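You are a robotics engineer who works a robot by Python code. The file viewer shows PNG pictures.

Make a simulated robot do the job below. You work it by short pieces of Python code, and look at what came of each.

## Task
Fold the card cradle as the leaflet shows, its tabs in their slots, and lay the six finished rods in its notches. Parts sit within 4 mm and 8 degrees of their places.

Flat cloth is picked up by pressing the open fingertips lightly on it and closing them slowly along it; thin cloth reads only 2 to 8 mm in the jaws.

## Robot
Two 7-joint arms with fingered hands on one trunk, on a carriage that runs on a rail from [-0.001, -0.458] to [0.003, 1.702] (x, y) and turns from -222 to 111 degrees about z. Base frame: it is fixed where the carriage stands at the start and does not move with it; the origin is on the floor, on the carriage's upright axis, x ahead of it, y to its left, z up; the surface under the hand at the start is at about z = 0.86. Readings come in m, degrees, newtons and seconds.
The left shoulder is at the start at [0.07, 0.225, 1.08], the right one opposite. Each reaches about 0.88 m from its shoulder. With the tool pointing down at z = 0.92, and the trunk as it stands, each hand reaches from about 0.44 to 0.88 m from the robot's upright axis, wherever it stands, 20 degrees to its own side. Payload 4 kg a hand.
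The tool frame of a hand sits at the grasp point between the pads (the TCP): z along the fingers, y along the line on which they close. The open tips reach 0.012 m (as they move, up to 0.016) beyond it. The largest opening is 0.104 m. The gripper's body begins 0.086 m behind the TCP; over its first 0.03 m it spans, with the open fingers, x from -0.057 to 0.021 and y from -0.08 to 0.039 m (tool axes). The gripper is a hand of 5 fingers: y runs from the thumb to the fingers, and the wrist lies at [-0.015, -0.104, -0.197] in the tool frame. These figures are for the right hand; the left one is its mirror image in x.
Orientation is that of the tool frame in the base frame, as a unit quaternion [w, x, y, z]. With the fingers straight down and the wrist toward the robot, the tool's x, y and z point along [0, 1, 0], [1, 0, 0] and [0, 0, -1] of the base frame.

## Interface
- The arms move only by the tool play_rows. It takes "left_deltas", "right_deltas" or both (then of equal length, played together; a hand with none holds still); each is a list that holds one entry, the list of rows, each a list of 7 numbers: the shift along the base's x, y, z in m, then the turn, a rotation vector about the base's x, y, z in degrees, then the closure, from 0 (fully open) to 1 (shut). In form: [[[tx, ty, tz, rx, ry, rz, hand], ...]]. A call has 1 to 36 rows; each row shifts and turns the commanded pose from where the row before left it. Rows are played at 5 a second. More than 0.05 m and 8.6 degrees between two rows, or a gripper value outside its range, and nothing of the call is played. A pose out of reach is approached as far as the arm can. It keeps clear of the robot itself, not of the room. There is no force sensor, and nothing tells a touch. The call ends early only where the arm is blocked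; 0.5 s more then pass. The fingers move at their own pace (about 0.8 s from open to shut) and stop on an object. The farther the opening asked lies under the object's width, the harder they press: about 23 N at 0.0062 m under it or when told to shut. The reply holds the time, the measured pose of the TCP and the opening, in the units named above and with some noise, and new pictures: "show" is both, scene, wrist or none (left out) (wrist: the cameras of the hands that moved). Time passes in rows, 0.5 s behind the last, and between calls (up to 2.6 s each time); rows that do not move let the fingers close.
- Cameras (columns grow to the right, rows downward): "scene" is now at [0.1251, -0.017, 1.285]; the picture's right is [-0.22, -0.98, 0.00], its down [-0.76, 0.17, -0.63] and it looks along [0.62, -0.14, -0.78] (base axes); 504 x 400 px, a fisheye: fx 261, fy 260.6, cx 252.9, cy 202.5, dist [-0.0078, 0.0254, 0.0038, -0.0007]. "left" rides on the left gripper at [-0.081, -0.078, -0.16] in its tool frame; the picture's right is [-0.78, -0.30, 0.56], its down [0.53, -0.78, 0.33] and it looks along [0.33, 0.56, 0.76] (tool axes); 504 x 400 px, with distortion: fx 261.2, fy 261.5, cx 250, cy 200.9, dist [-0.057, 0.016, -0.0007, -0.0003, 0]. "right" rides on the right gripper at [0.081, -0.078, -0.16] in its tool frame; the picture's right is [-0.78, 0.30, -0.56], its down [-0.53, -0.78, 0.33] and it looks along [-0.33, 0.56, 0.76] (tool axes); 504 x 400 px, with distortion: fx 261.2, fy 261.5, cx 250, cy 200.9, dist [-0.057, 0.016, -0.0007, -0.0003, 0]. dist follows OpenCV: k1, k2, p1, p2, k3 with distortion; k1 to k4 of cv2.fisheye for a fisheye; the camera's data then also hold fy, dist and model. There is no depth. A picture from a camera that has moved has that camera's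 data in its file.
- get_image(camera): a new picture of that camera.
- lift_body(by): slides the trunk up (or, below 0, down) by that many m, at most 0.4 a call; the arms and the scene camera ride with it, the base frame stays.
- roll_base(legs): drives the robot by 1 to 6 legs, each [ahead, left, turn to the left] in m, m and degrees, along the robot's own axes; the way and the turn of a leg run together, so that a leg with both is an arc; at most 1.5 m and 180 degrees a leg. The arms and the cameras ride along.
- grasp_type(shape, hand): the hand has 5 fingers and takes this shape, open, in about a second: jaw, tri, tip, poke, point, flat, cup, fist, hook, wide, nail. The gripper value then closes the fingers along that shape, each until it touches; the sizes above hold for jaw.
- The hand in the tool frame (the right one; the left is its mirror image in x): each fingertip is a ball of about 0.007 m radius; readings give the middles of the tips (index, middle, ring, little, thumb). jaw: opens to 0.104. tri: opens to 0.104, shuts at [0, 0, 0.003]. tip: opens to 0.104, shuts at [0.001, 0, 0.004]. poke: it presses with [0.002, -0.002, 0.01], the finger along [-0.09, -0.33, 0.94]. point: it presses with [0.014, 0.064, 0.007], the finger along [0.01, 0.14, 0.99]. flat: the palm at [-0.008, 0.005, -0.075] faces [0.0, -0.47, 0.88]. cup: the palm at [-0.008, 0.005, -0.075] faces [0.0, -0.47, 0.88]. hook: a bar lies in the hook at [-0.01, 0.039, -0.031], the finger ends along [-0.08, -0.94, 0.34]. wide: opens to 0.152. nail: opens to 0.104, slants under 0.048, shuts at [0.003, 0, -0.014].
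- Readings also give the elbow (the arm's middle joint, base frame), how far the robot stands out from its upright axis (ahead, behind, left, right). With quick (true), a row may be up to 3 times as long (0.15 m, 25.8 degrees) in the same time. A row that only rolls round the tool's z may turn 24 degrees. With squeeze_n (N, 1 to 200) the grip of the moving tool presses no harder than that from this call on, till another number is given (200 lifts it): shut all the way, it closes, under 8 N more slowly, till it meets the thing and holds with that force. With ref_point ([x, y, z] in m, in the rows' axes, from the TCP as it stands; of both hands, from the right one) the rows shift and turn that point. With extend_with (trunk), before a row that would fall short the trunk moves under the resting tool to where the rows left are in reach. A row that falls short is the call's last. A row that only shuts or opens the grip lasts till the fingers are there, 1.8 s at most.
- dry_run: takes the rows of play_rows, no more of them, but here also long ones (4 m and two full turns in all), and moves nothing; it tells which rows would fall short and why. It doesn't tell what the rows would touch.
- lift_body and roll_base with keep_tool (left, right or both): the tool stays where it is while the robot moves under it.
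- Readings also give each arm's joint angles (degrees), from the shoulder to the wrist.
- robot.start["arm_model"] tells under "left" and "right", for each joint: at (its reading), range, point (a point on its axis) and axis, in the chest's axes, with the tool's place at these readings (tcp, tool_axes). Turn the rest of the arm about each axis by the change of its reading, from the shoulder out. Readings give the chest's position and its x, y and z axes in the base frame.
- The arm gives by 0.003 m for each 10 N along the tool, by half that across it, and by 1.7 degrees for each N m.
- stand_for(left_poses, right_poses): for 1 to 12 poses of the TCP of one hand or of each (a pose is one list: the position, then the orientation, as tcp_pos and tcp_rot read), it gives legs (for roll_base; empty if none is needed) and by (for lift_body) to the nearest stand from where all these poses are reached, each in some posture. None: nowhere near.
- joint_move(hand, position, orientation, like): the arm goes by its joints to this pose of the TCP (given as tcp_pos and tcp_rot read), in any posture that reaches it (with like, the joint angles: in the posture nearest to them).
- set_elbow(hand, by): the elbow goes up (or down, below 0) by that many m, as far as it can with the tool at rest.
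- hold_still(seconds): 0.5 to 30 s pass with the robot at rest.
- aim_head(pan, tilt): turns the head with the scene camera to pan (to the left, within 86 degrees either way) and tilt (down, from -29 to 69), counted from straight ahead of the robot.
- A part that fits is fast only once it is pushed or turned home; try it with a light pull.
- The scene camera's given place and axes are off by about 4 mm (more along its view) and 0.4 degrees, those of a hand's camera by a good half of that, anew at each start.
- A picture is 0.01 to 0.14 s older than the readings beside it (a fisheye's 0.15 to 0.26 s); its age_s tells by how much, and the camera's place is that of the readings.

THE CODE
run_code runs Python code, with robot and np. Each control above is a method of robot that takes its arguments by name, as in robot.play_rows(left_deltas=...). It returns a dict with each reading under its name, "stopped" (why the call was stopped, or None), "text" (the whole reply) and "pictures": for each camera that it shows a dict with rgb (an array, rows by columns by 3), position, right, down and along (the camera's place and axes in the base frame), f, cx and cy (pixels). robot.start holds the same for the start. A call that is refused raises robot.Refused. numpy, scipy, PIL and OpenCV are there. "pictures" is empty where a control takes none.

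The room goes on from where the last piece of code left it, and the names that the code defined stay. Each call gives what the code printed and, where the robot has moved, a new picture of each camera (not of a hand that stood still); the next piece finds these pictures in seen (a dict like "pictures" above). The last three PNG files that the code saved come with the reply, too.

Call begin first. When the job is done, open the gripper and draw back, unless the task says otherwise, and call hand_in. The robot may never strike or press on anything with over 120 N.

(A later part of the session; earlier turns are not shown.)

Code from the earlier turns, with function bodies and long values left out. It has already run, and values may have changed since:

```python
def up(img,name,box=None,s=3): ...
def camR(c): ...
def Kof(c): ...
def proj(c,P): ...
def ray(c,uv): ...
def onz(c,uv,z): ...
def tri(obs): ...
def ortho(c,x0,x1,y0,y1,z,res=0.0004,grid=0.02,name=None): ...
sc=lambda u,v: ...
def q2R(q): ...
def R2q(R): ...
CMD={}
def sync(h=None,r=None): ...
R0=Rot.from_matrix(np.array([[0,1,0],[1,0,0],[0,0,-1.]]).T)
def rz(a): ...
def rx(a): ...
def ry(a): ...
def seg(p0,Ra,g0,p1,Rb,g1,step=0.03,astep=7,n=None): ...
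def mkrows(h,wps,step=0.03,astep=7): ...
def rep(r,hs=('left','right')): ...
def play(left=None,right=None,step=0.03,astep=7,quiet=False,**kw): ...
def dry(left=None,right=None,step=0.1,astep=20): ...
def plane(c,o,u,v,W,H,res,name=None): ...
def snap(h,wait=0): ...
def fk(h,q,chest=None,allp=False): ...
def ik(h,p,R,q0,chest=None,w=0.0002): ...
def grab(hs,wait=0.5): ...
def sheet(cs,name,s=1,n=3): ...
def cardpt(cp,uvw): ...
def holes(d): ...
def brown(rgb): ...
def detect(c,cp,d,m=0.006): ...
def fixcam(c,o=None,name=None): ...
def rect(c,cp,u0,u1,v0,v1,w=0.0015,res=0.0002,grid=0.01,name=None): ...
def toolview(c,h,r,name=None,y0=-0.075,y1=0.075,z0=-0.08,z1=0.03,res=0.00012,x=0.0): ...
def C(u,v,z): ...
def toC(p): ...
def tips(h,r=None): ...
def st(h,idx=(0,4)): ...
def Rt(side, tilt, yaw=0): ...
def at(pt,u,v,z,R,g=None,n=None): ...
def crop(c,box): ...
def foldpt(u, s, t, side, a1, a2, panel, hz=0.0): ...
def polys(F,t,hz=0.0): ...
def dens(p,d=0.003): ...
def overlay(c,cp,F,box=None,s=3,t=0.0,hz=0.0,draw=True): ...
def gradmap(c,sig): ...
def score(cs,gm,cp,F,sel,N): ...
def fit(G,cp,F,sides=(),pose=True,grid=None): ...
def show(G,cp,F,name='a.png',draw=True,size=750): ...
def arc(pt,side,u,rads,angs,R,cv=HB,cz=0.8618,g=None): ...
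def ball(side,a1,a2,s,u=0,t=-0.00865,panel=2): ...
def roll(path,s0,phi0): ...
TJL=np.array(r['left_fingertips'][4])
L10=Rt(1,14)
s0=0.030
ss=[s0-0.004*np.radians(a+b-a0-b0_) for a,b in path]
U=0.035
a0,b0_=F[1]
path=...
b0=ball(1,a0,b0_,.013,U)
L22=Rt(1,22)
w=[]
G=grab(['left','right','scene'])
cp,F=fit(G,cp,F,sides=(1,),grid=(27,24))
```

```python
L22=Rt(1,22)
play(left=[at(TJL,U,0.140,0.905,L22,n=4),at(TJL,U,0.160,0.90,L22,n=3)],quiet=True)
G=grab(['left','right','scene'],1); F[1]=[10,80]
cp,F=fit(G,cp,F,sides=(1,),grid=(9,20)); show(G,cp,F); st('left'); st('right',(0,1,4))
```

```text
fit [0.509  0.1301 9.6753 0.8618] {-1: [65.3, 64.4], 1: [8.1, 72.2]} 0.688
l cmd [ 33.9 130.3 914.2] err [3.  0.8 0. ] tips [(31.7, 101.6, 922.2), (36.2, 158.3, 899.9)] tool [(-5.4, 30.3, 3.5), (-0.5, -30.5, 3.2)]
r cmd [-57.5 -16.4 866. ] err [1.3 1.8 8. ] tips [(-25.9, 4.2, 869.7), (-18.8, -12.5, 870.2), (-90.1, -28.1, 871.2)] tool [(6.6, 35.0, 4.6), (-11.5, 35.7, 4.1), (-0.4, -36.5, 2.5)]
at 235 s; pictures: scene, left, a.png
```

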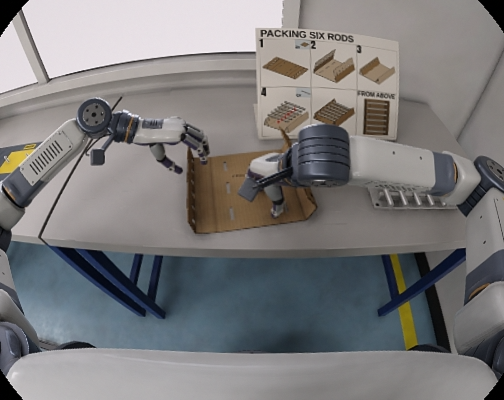

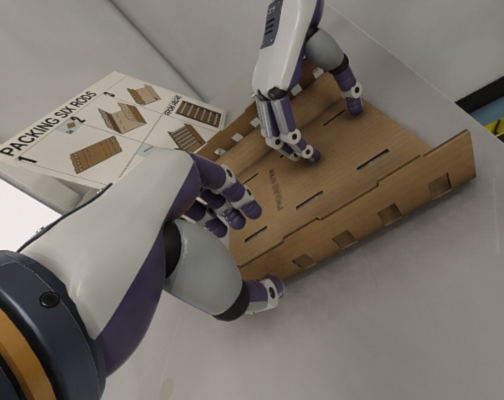

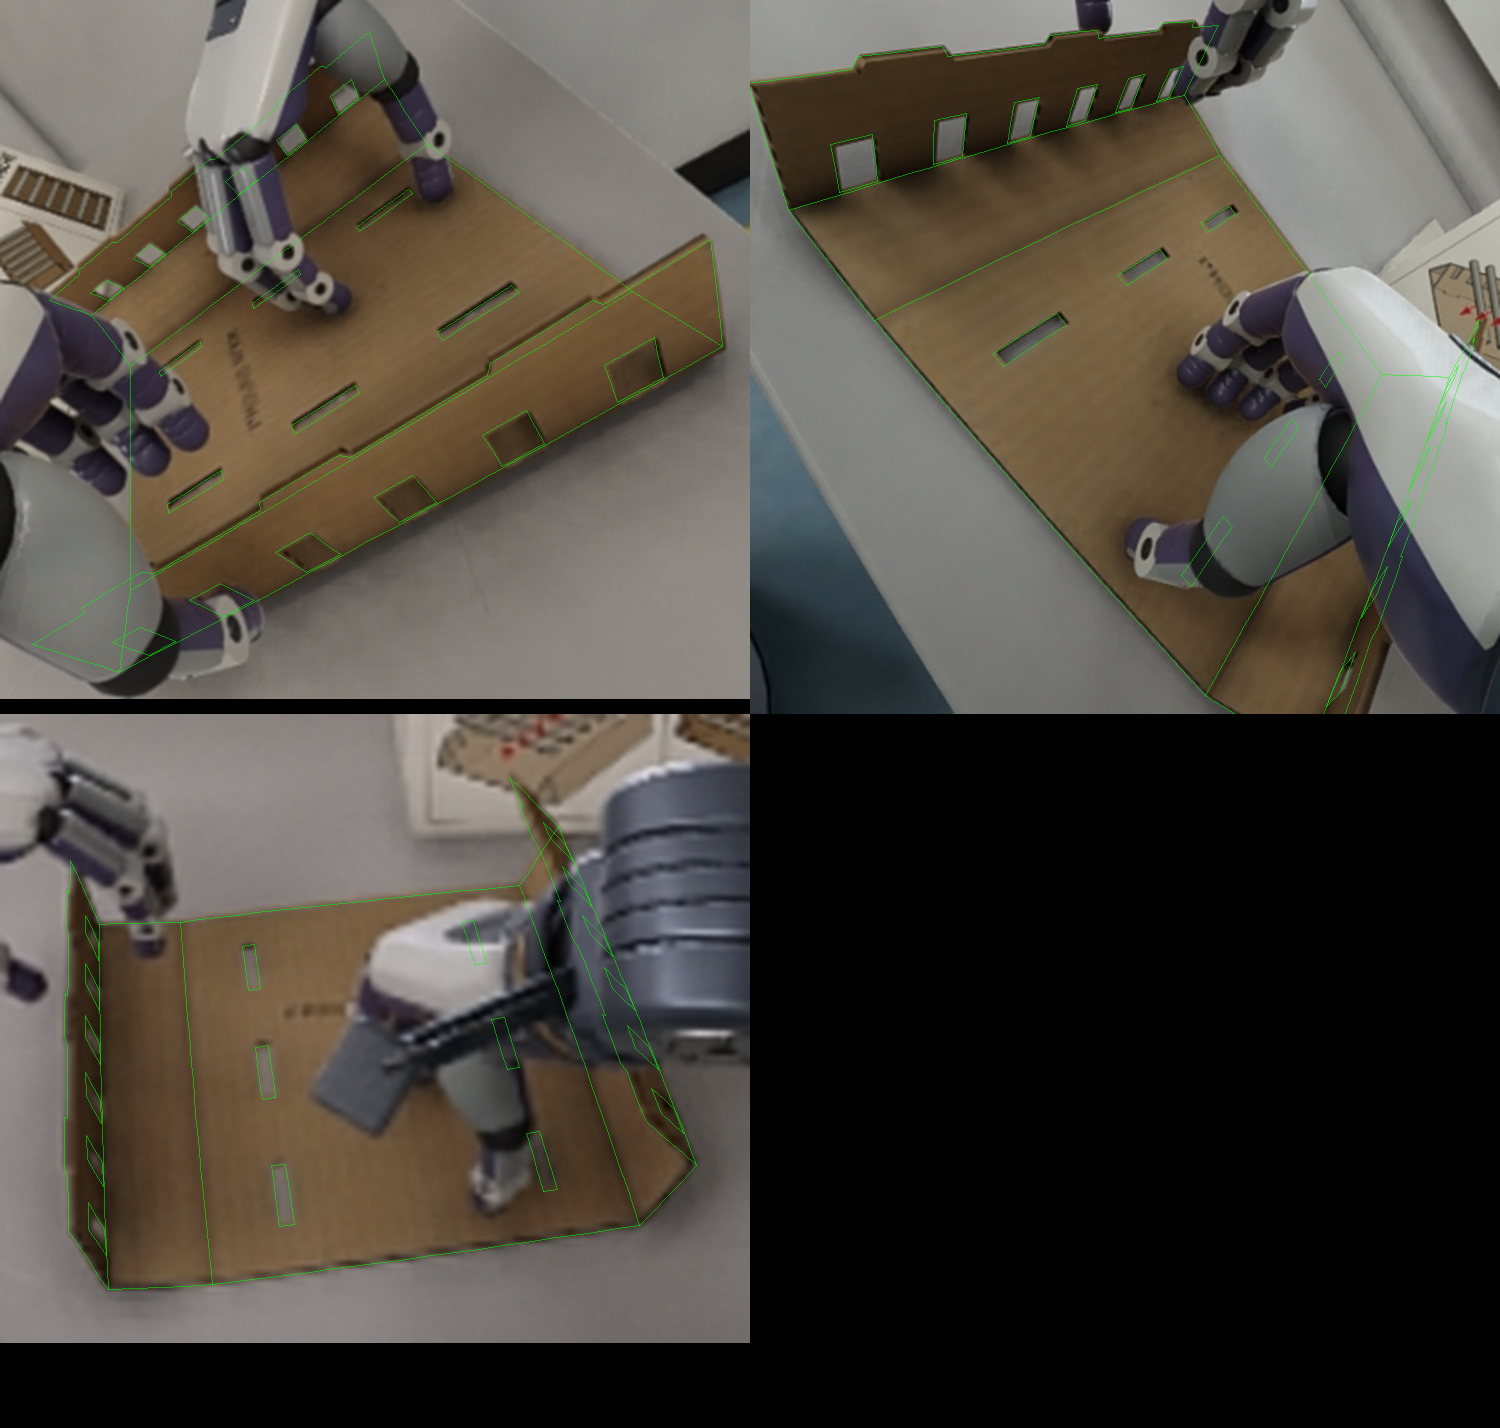

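```python
a0,b0_=F[1]; sP=0.031; PT=np.array([0,0,0.003])
def pin(side,a,b,tilt,u=0.035,s=sP,g=None,n=1,dv=0,dz=0):
    u_,v,z=ball(side,a,b,s,u,0.0); return at(PT,u_,v+dv,z+dz,Rt(side,tilt),g,n)
t0=90-(a0+b0_)
play(left=[at(TJL,U,0.160,0.915,L22,n=2),pin(1,a0,b0_,t0,dz=0.012,n=4,g=0.6),pin(1,a0,b0_,t0,n=3,g=0.7,dv=-0.001)],quiet=True); st('left')
r=play(left=[(None,None,0.85,2),(None,None,1.0,2),(None,None,1.0,2)],quiet=True); st('left',(0,1,4)); print(r['left_gripper_width'])
path=[(a,b,t) for a,b,t in zip(np.linspace(a0,62,12)[1:],np.linspace(b0_,55,12)[1:],np.linspace(t0,-12,12)[1:])]
w=[pin(1,a,b,t,dv=-0.001) for a,b,t in path]
print(dry(left=w)['text'])
play(left=w[:5],quiet=True)
G=grab(['left','right','scene']); F[1]=[30,65]
cp,F=fit(G,cp,F,sides=(1,),grid=(24,24)); show(G,cp,F); st('left')
```

```text
l cmd [ 35.  135.8 901.2] err [1.2 1.5 1.3] tips [(29.5, 115.8, 901.7), (35.2, 157.7, 895.5)] tool [(-6.7, 21.1, 4.5), (-1.0, -21.3, 3.4)]
l cmd [ 35.  135.8 901.2] err [1.2 1.5 0.6] tips [(29.2, 132.2, 899.2), (48.0, 131.1, 899.7), (36.8, 143.6, 898.0)] tool [(-7.0, 4.7, 3.4), (11.8, 5.6, 3.2), (0.5, -6.8, 2.7)]
0.0002
every row is in reach
left fingertips at the last pose, as now bent (base frame): [[0.523, 0.224, 0.925], [0.542, 0.227, 0.925], [0.557, 0.229, 0.928], [0.573, 0.23, 0.94], [0.528, 0.237, 0.929]]
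fit [0.5096 0.1292 9.1433 0.8618] {-1: [65.3, 64.4], 1: [24.6, 68.0]} 0.694
l cmd [ 33.4 121.5 918.2] err [ 2.2  3.4 -2.5] tips [(28.6, 120.2, 912.3), (34.6, 131.7, 912.8)] tool [(-7.0, 4.7, 3.4), (-1.0, -6.8, 3.0)]
at 242 s; pictures: scene, left, a.png
```

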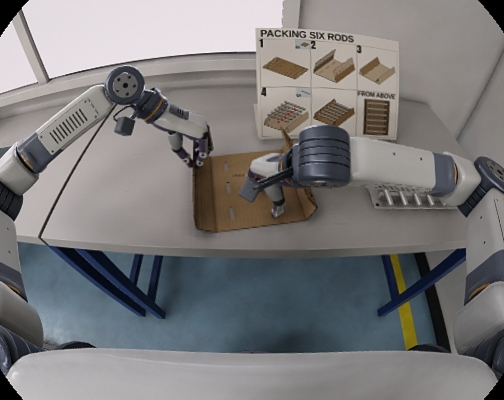

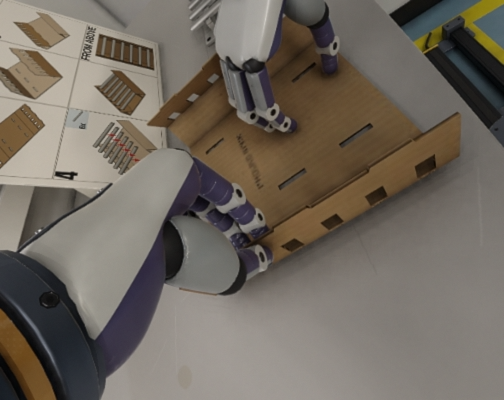

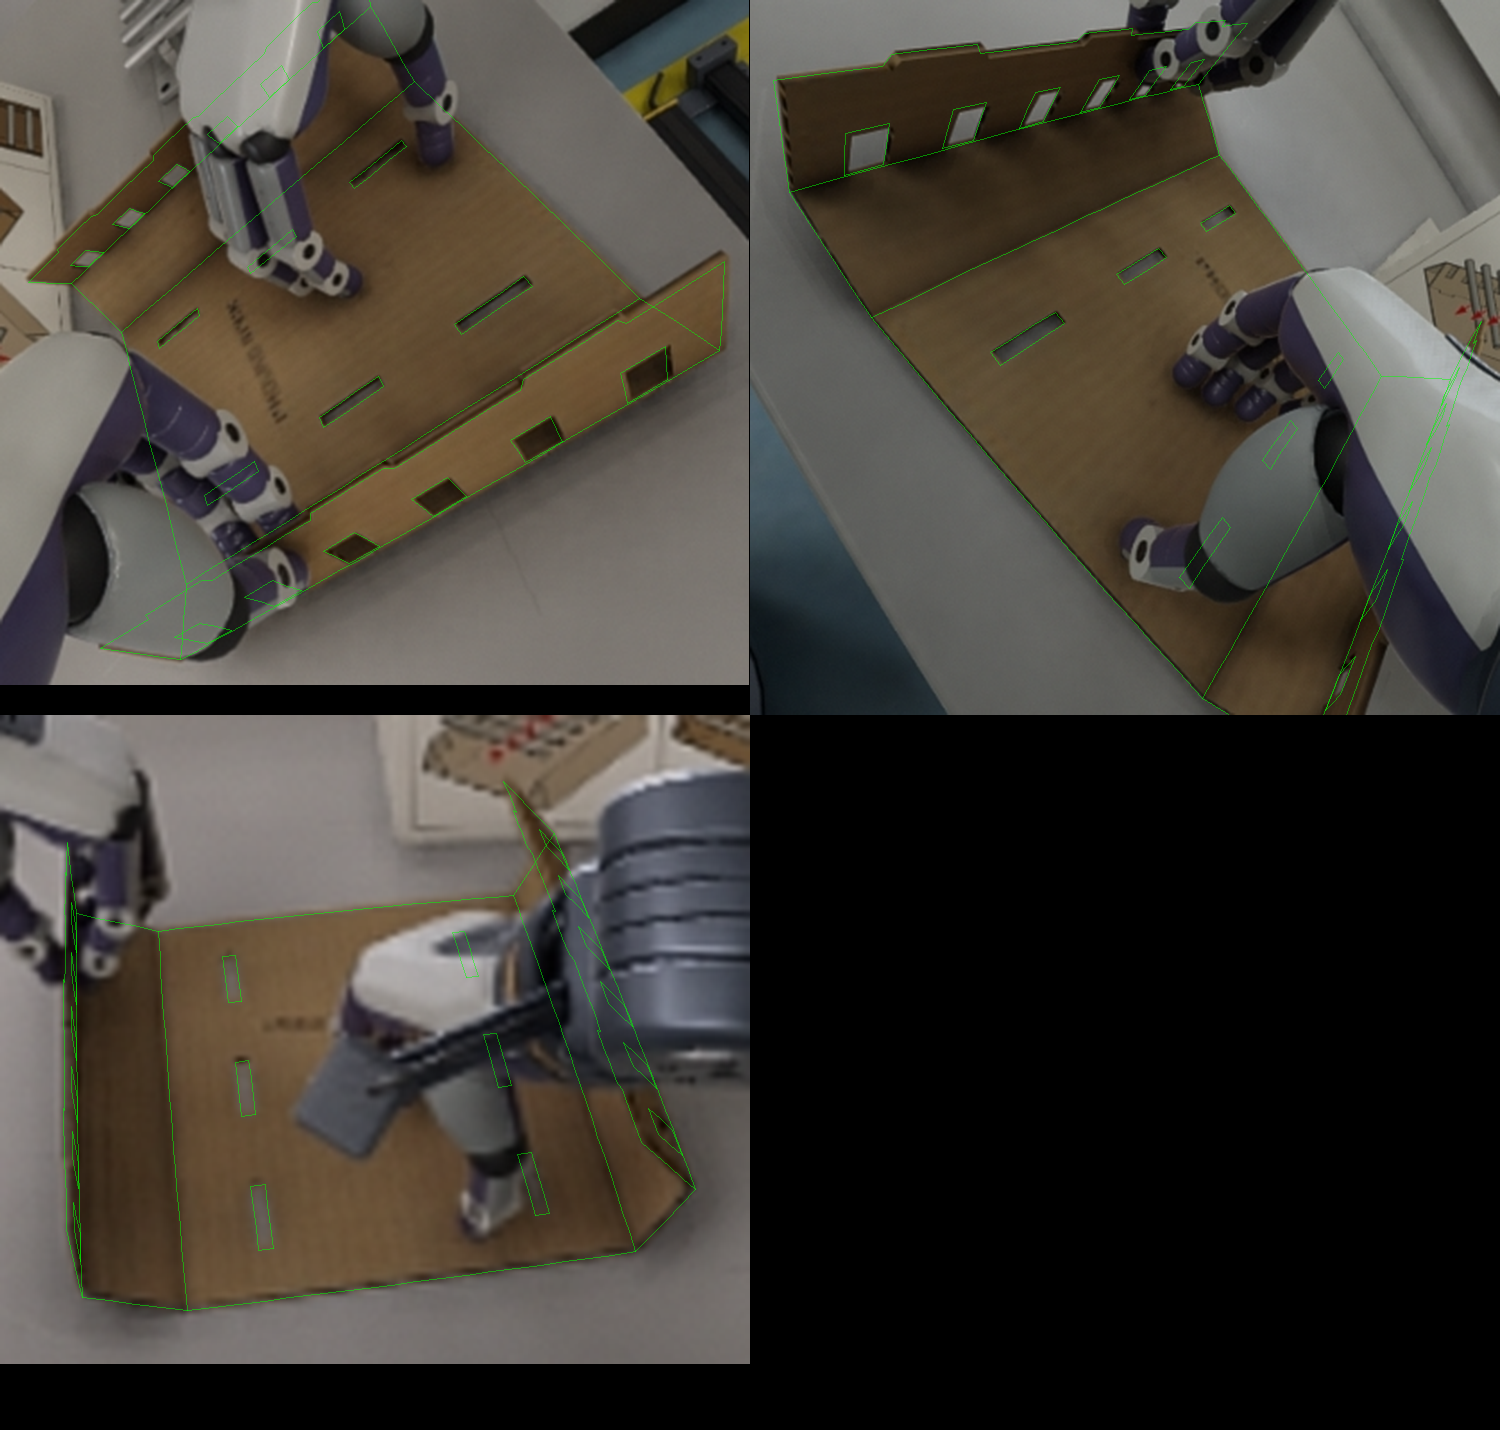

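```python
w=[pin(1,a,b,t,dv=-0.003,s=0.033) for a,b,t in path[5:]]
play(left=w,quiet=True)
G=grab(['left','right','scene']); F[1]=[52,58]
cp,F=fit(G,cp,F,sides=(1,),grid=(24,24)); show(G,cp,F); st('left')
```

```text
fit [0.5091 0.128  8.5829 0.8618] {-1: [65.3, 64.4], 1: [59.0, 57.7]} 0.665
l cmd [ 34.8  92.  931.2] err [ 1.7  3.9 -0.9] tips [(29.6, 92.0, 926.0), (35.5, 104.3, 928.9)] tool [(-7.0, 4.7, 3.4), (-1.0, -7.9, 3.2)]
at 244 s; pictures: scene, left, a.png
```

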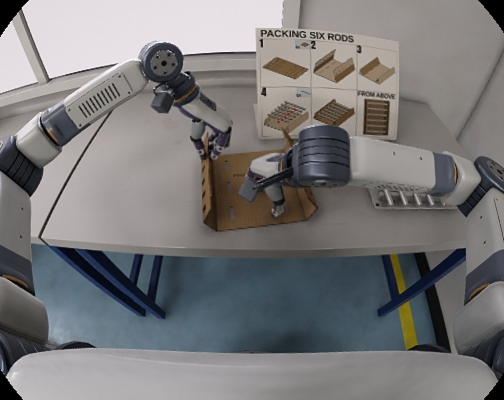

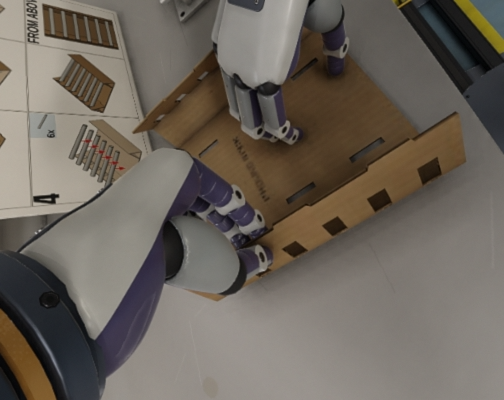

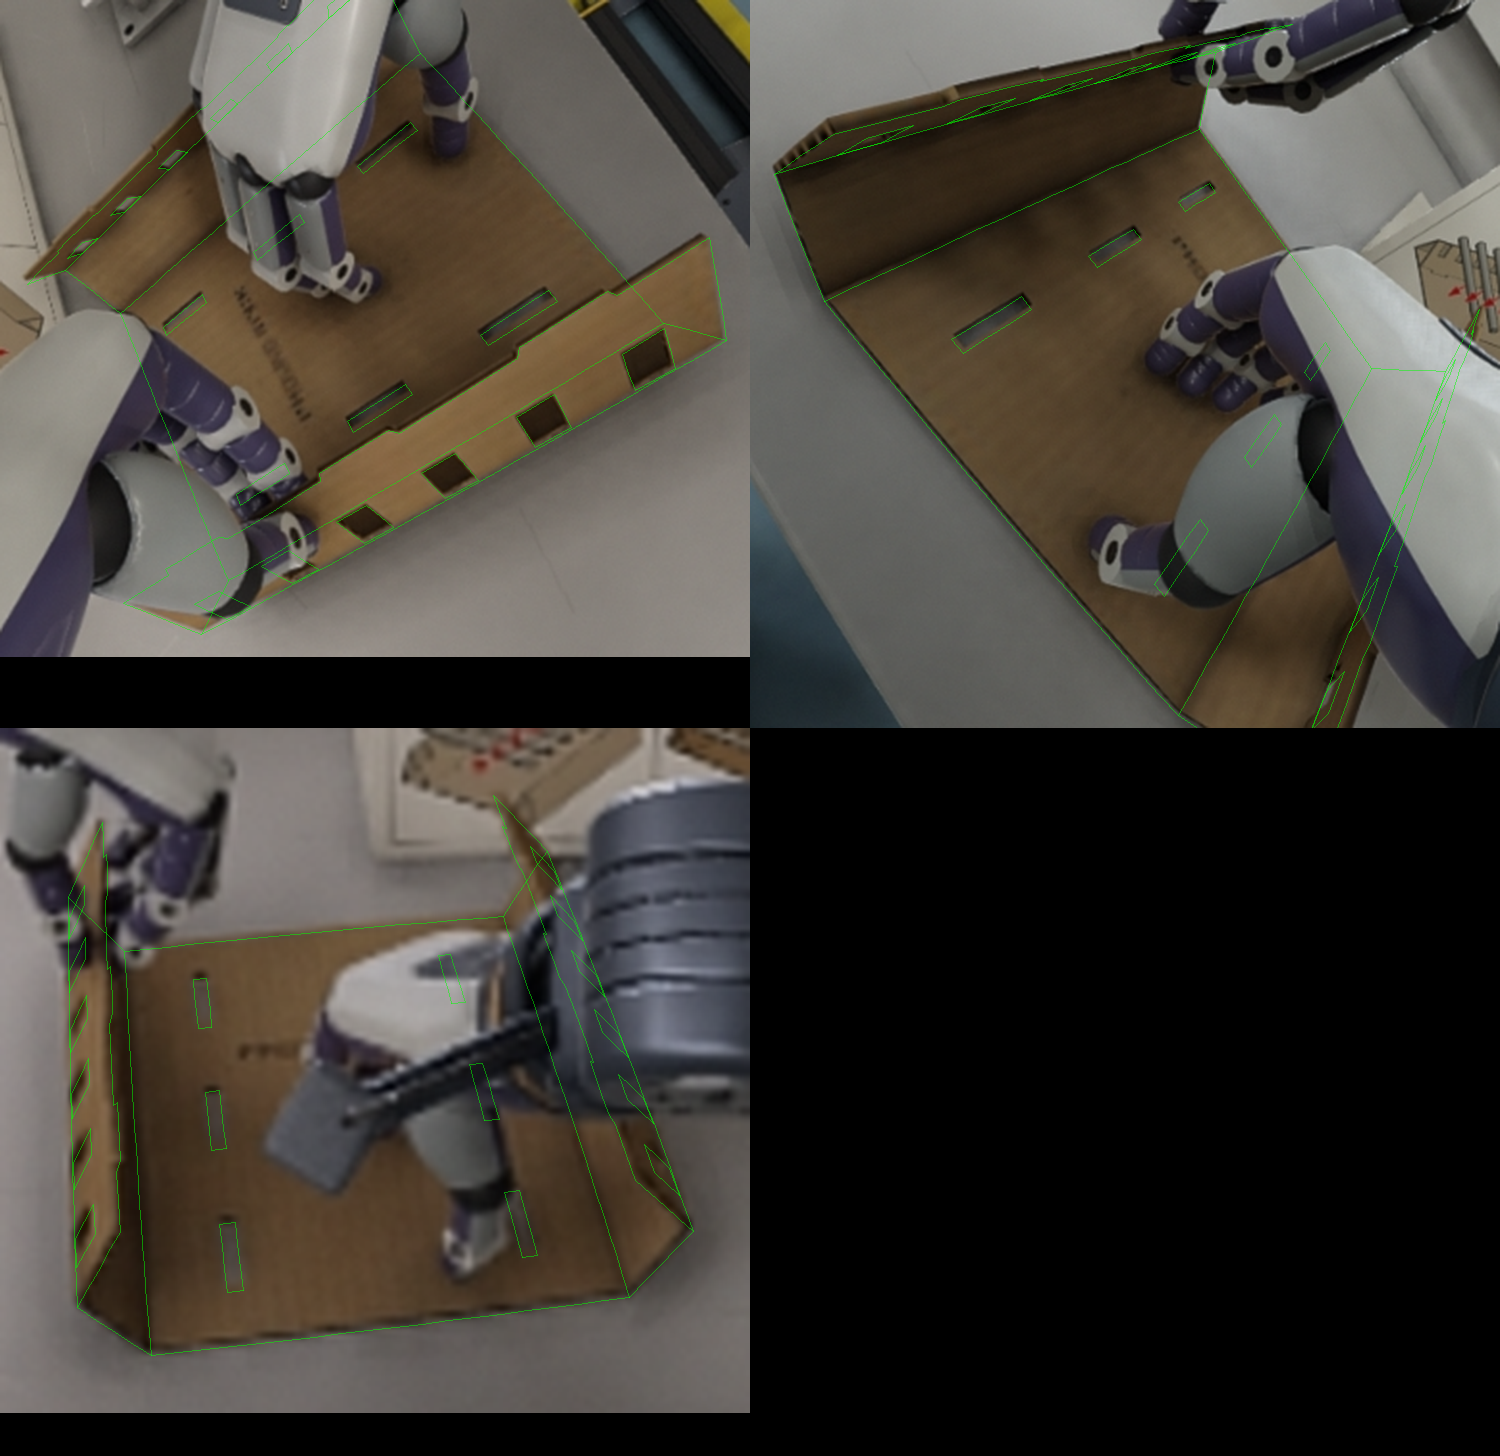

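```python
play(left=[(None,None,0.75,2),pin(1,45,60,0,s=0.033,g=0.45,n=4),pin(1,38,60,12,s=0.033,g=0.3,n=3)],quiet=True)
r=play(left=[(None,None,0.3,2)],quiet=True); TJL=np.array(r['left_fingertips'][4]); print(r['left_fingertips'])
G=grab(['left','right','scene']); F[1]=[35,62]
cp,F=fit(G,cp,F,sides=(1,-1),grid=(15,16))
Rh=rz(cp[2]+20)*R0
p=CMD['right']['p']
play(right=[(p+[0,0,0.02],None,None,4),(C(-0.057,-0.027,0.886),Rh,None,3),(C(-0.057,-0.027,0.877),None,None,2),(C(-0.057,-0.027,0.866),None,None,4)],quiet=True); st('right',(0,1,4))
G=grab(['left','right','scene']); cp,F=fit(G,cp,F,sides=(1,-1)); show(G,cp,F); st('left')
```

```text
[[-0.0063, 0.0427, 0.0046], [0.0105, 0.0429, 0.0041], [0.0279, 0.0436, 0.0011], [0.0416, 0.0444, -0.0136], [0.0003, -0.0442, 0.0028]]
fit [0.5107 0.1284 8.5354 0.8618] {-1: [73.4, 53.1], 1: [33.8, 74.8]} 0.697
r cmd [-57. -27. 866.] err [-0.6  0.9  9.4] tips [(-25.9, -7.2, 872.0), (-19.7, -24.4, 872.9), (-92.2, -38.9, 872.5)] tool [(6.8, 36.3, 3.7), (-11.5, 36.2, 2.7), (-0.1, -36.9, 2.6)]
fit [0.5103 0.1283 8.7389 0.8618] {-1: [72.9, 53.2], 1: [33.2, 75.8]} 0.724
l cmd [ 34.1 118.4 923.3] err [ 2.1  1.  -0.8] tips [(29.8, 76.7, 926.8), (36.6, 162.1, 910.6)] tool [(-6.3, 42.7, 4.6), (0.3, -44.2, 2.8)]
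at 252 s; pictures: scene, right, left, a.png
```

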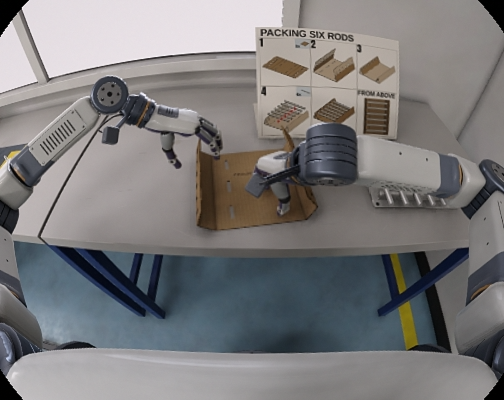

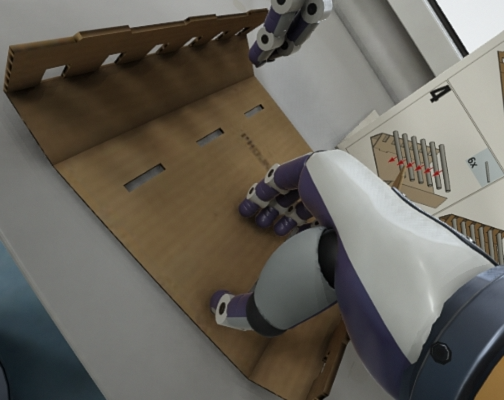

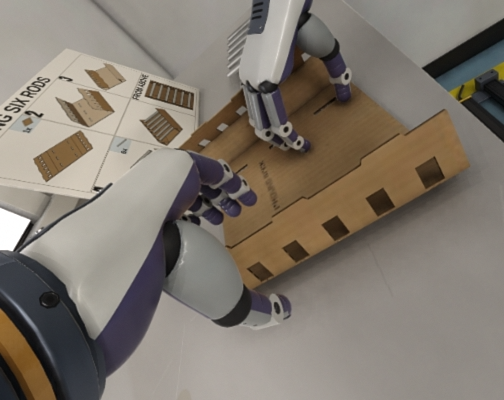

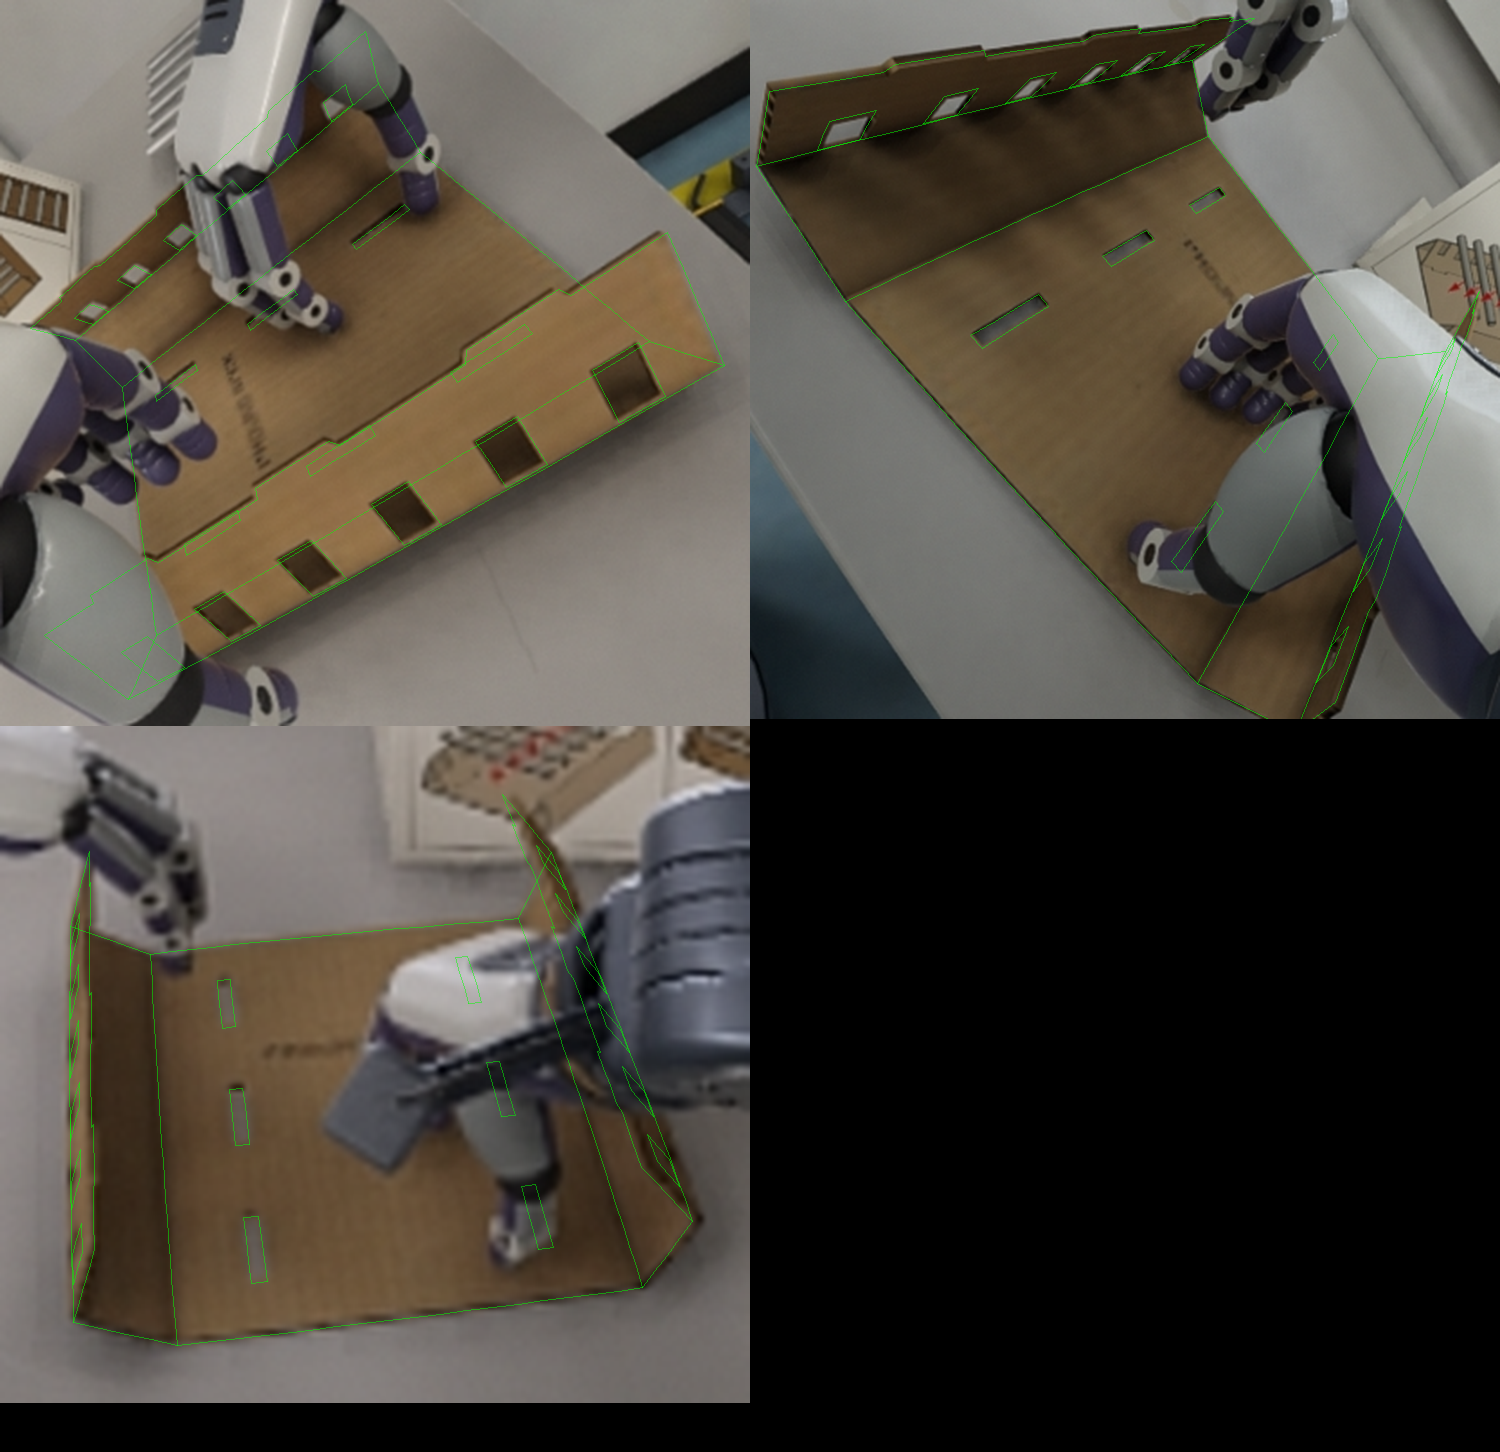

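```python
U=0.035; L25=Rt(1,25)
def wallpt(side,pt,a,r,R,u=0.035,dv=0,n=1,g=None):
    u_,v,z=ball(side,a,0,r,u,-0.00865,1); return at(pt,u_,v+dv,z,R,g,n)
play(left=[at(TJL,U,0.155,0.885,L25,n=4),at(TJL,U,0.14,0.8745,L25,n=3),at(TJL,U,0.127,0.8745,L25,n=3)],quiet=True); st('left')
A=np.arange(37,131,5.5); rr=np.linspace(0.036,0.029,len(A)); tl=np.linspace(25,15,len(A))
w=[wallpt(1,TJL,a,r,Rt(1,t),dv=-0.002) for a,r,t in zip(A,rr,tl)]
print(dry(left=w)['text'])
play(left=w[:10],quiet=True)
G=grab(['left','right','scene']); F[1]=[84,76]
cp,F=fit(G,cp,F,sides=(1,),grid=(18,16)); show(G,cp,F); st('left'); print(A[9])
```

```text
l cmd [ 34.7  88.1 895.7] err [ 1.7  1.8 -0. ] tips [(29.9, 49.3, 909.5), (36.3, 130.3, 874.2)] tool [(-6.3, 42.7, 4.6), (-0.3, -45.7, 2.5)]
every row is in reach
left fingertips at the last pose, as now bent (base frame): [[0.542, 0.125, 0.91], [0.559, 0.127, 0.91], [0.576, 0.13, 0.913], [0.589, 0.135, 0.927], [0.535, 0.21, 0.889]]
fit [0.5113 0.1263 7.9759 0.8618] {-1: [72.9, 53.2], 1: [79.4, 72.2]} 0.673
l cmd [ 33.2  60.  911. ] err [ 3.1  2.8 -1.3] tips [(30.2, 21.0, 919.6), (35.4, 103.8, 892.2)] tool [(-6.3, 42.7, 4.6), (-0.6, -44.4, 2.8)]
86.5
at 258 s; pictures: scene, left, a.png
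```

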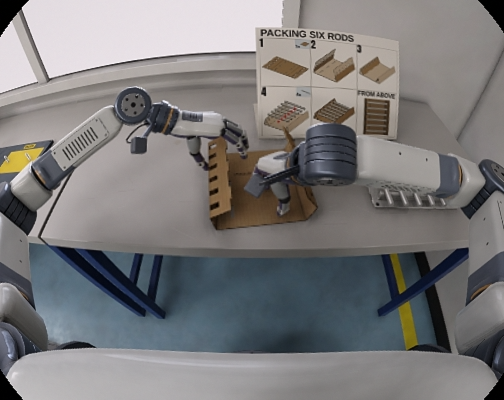

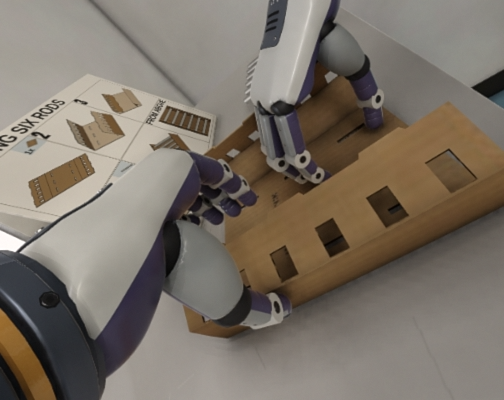

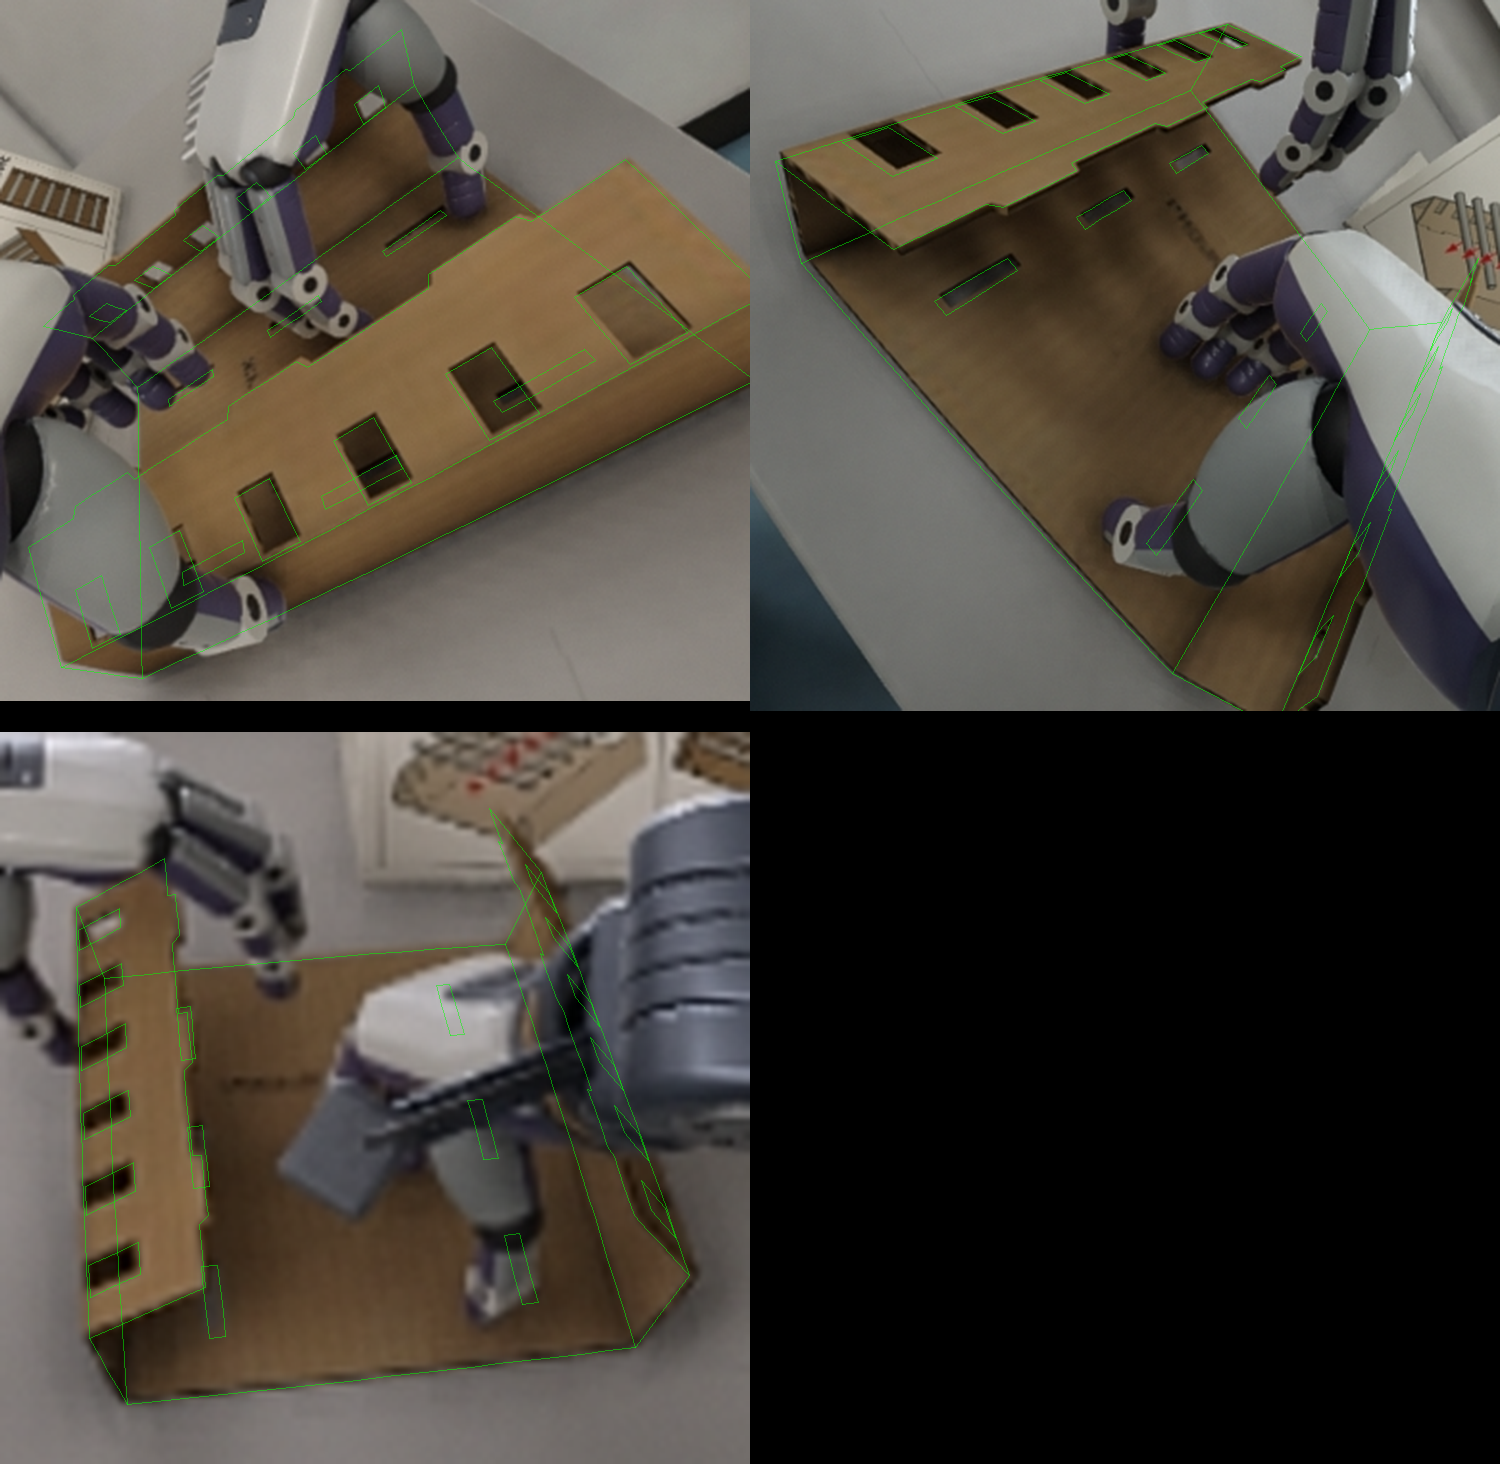

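```python
A=np.arange(87,134,5.0); rr=np.linspace(0.0325,0.030,len(A)); tl=np.linspace(19,16,len(A))
w=[wallpt(1,TJL,a,r,Rt(1,t),dv=-0.003) for a,r,t in zip(A,rr,tl)]
play(left=w,quiet=True)
G=grab(['left','right','scene']); F[1]=[126,74]
cp,F=fit(G,cp,F,sides=(1,),grid=(18,16)); show(G,cp,F); st('left'); print(A[-1])
play(left=[wallpt(1,TJL,a,0.032,Rt(1,16)) for a in np.arange(125,69,-8)],quiet=True)
G=grab(['left','right','scene'],1); F[1]=[100,74]
cp,F=fit(G,cp,F,sides=(1,),grid=(18,16)); show(G,cp,F,'b.png'); st('left')
```

```text
fit [0.512  0.1252 6.8099 0.8618] {-1: [72.9, 53.2], 1: [123.3, 73.8]} 0.672
l cmd [ 33.5  33.  904.8] err [2.4 3.2 1.5] tips [(30.4, -6.3, 913.4), (35.1, 78.1, 891.2)] tool [(-6.3, 42.7, 4.6), (-0.1, -44.4, 3.2)]
132.0
fit [0.5115 0.1243 6.6741 0.8618] {-1: [72.9, 53.2], 1: [84.8, 72.1]} 0.683
l cmd [ 35.1  64.3 905.9] err [3.2 1.3 0.9] tips [(32.1, 23.3, 914.1), (38.5, 108.4, 891.7)] tool [(-6.3, 42.7, 4.6), (0.1, -45.2, 2.8)]
at 264 s; pictures: scene, left, a.png, b.png
```

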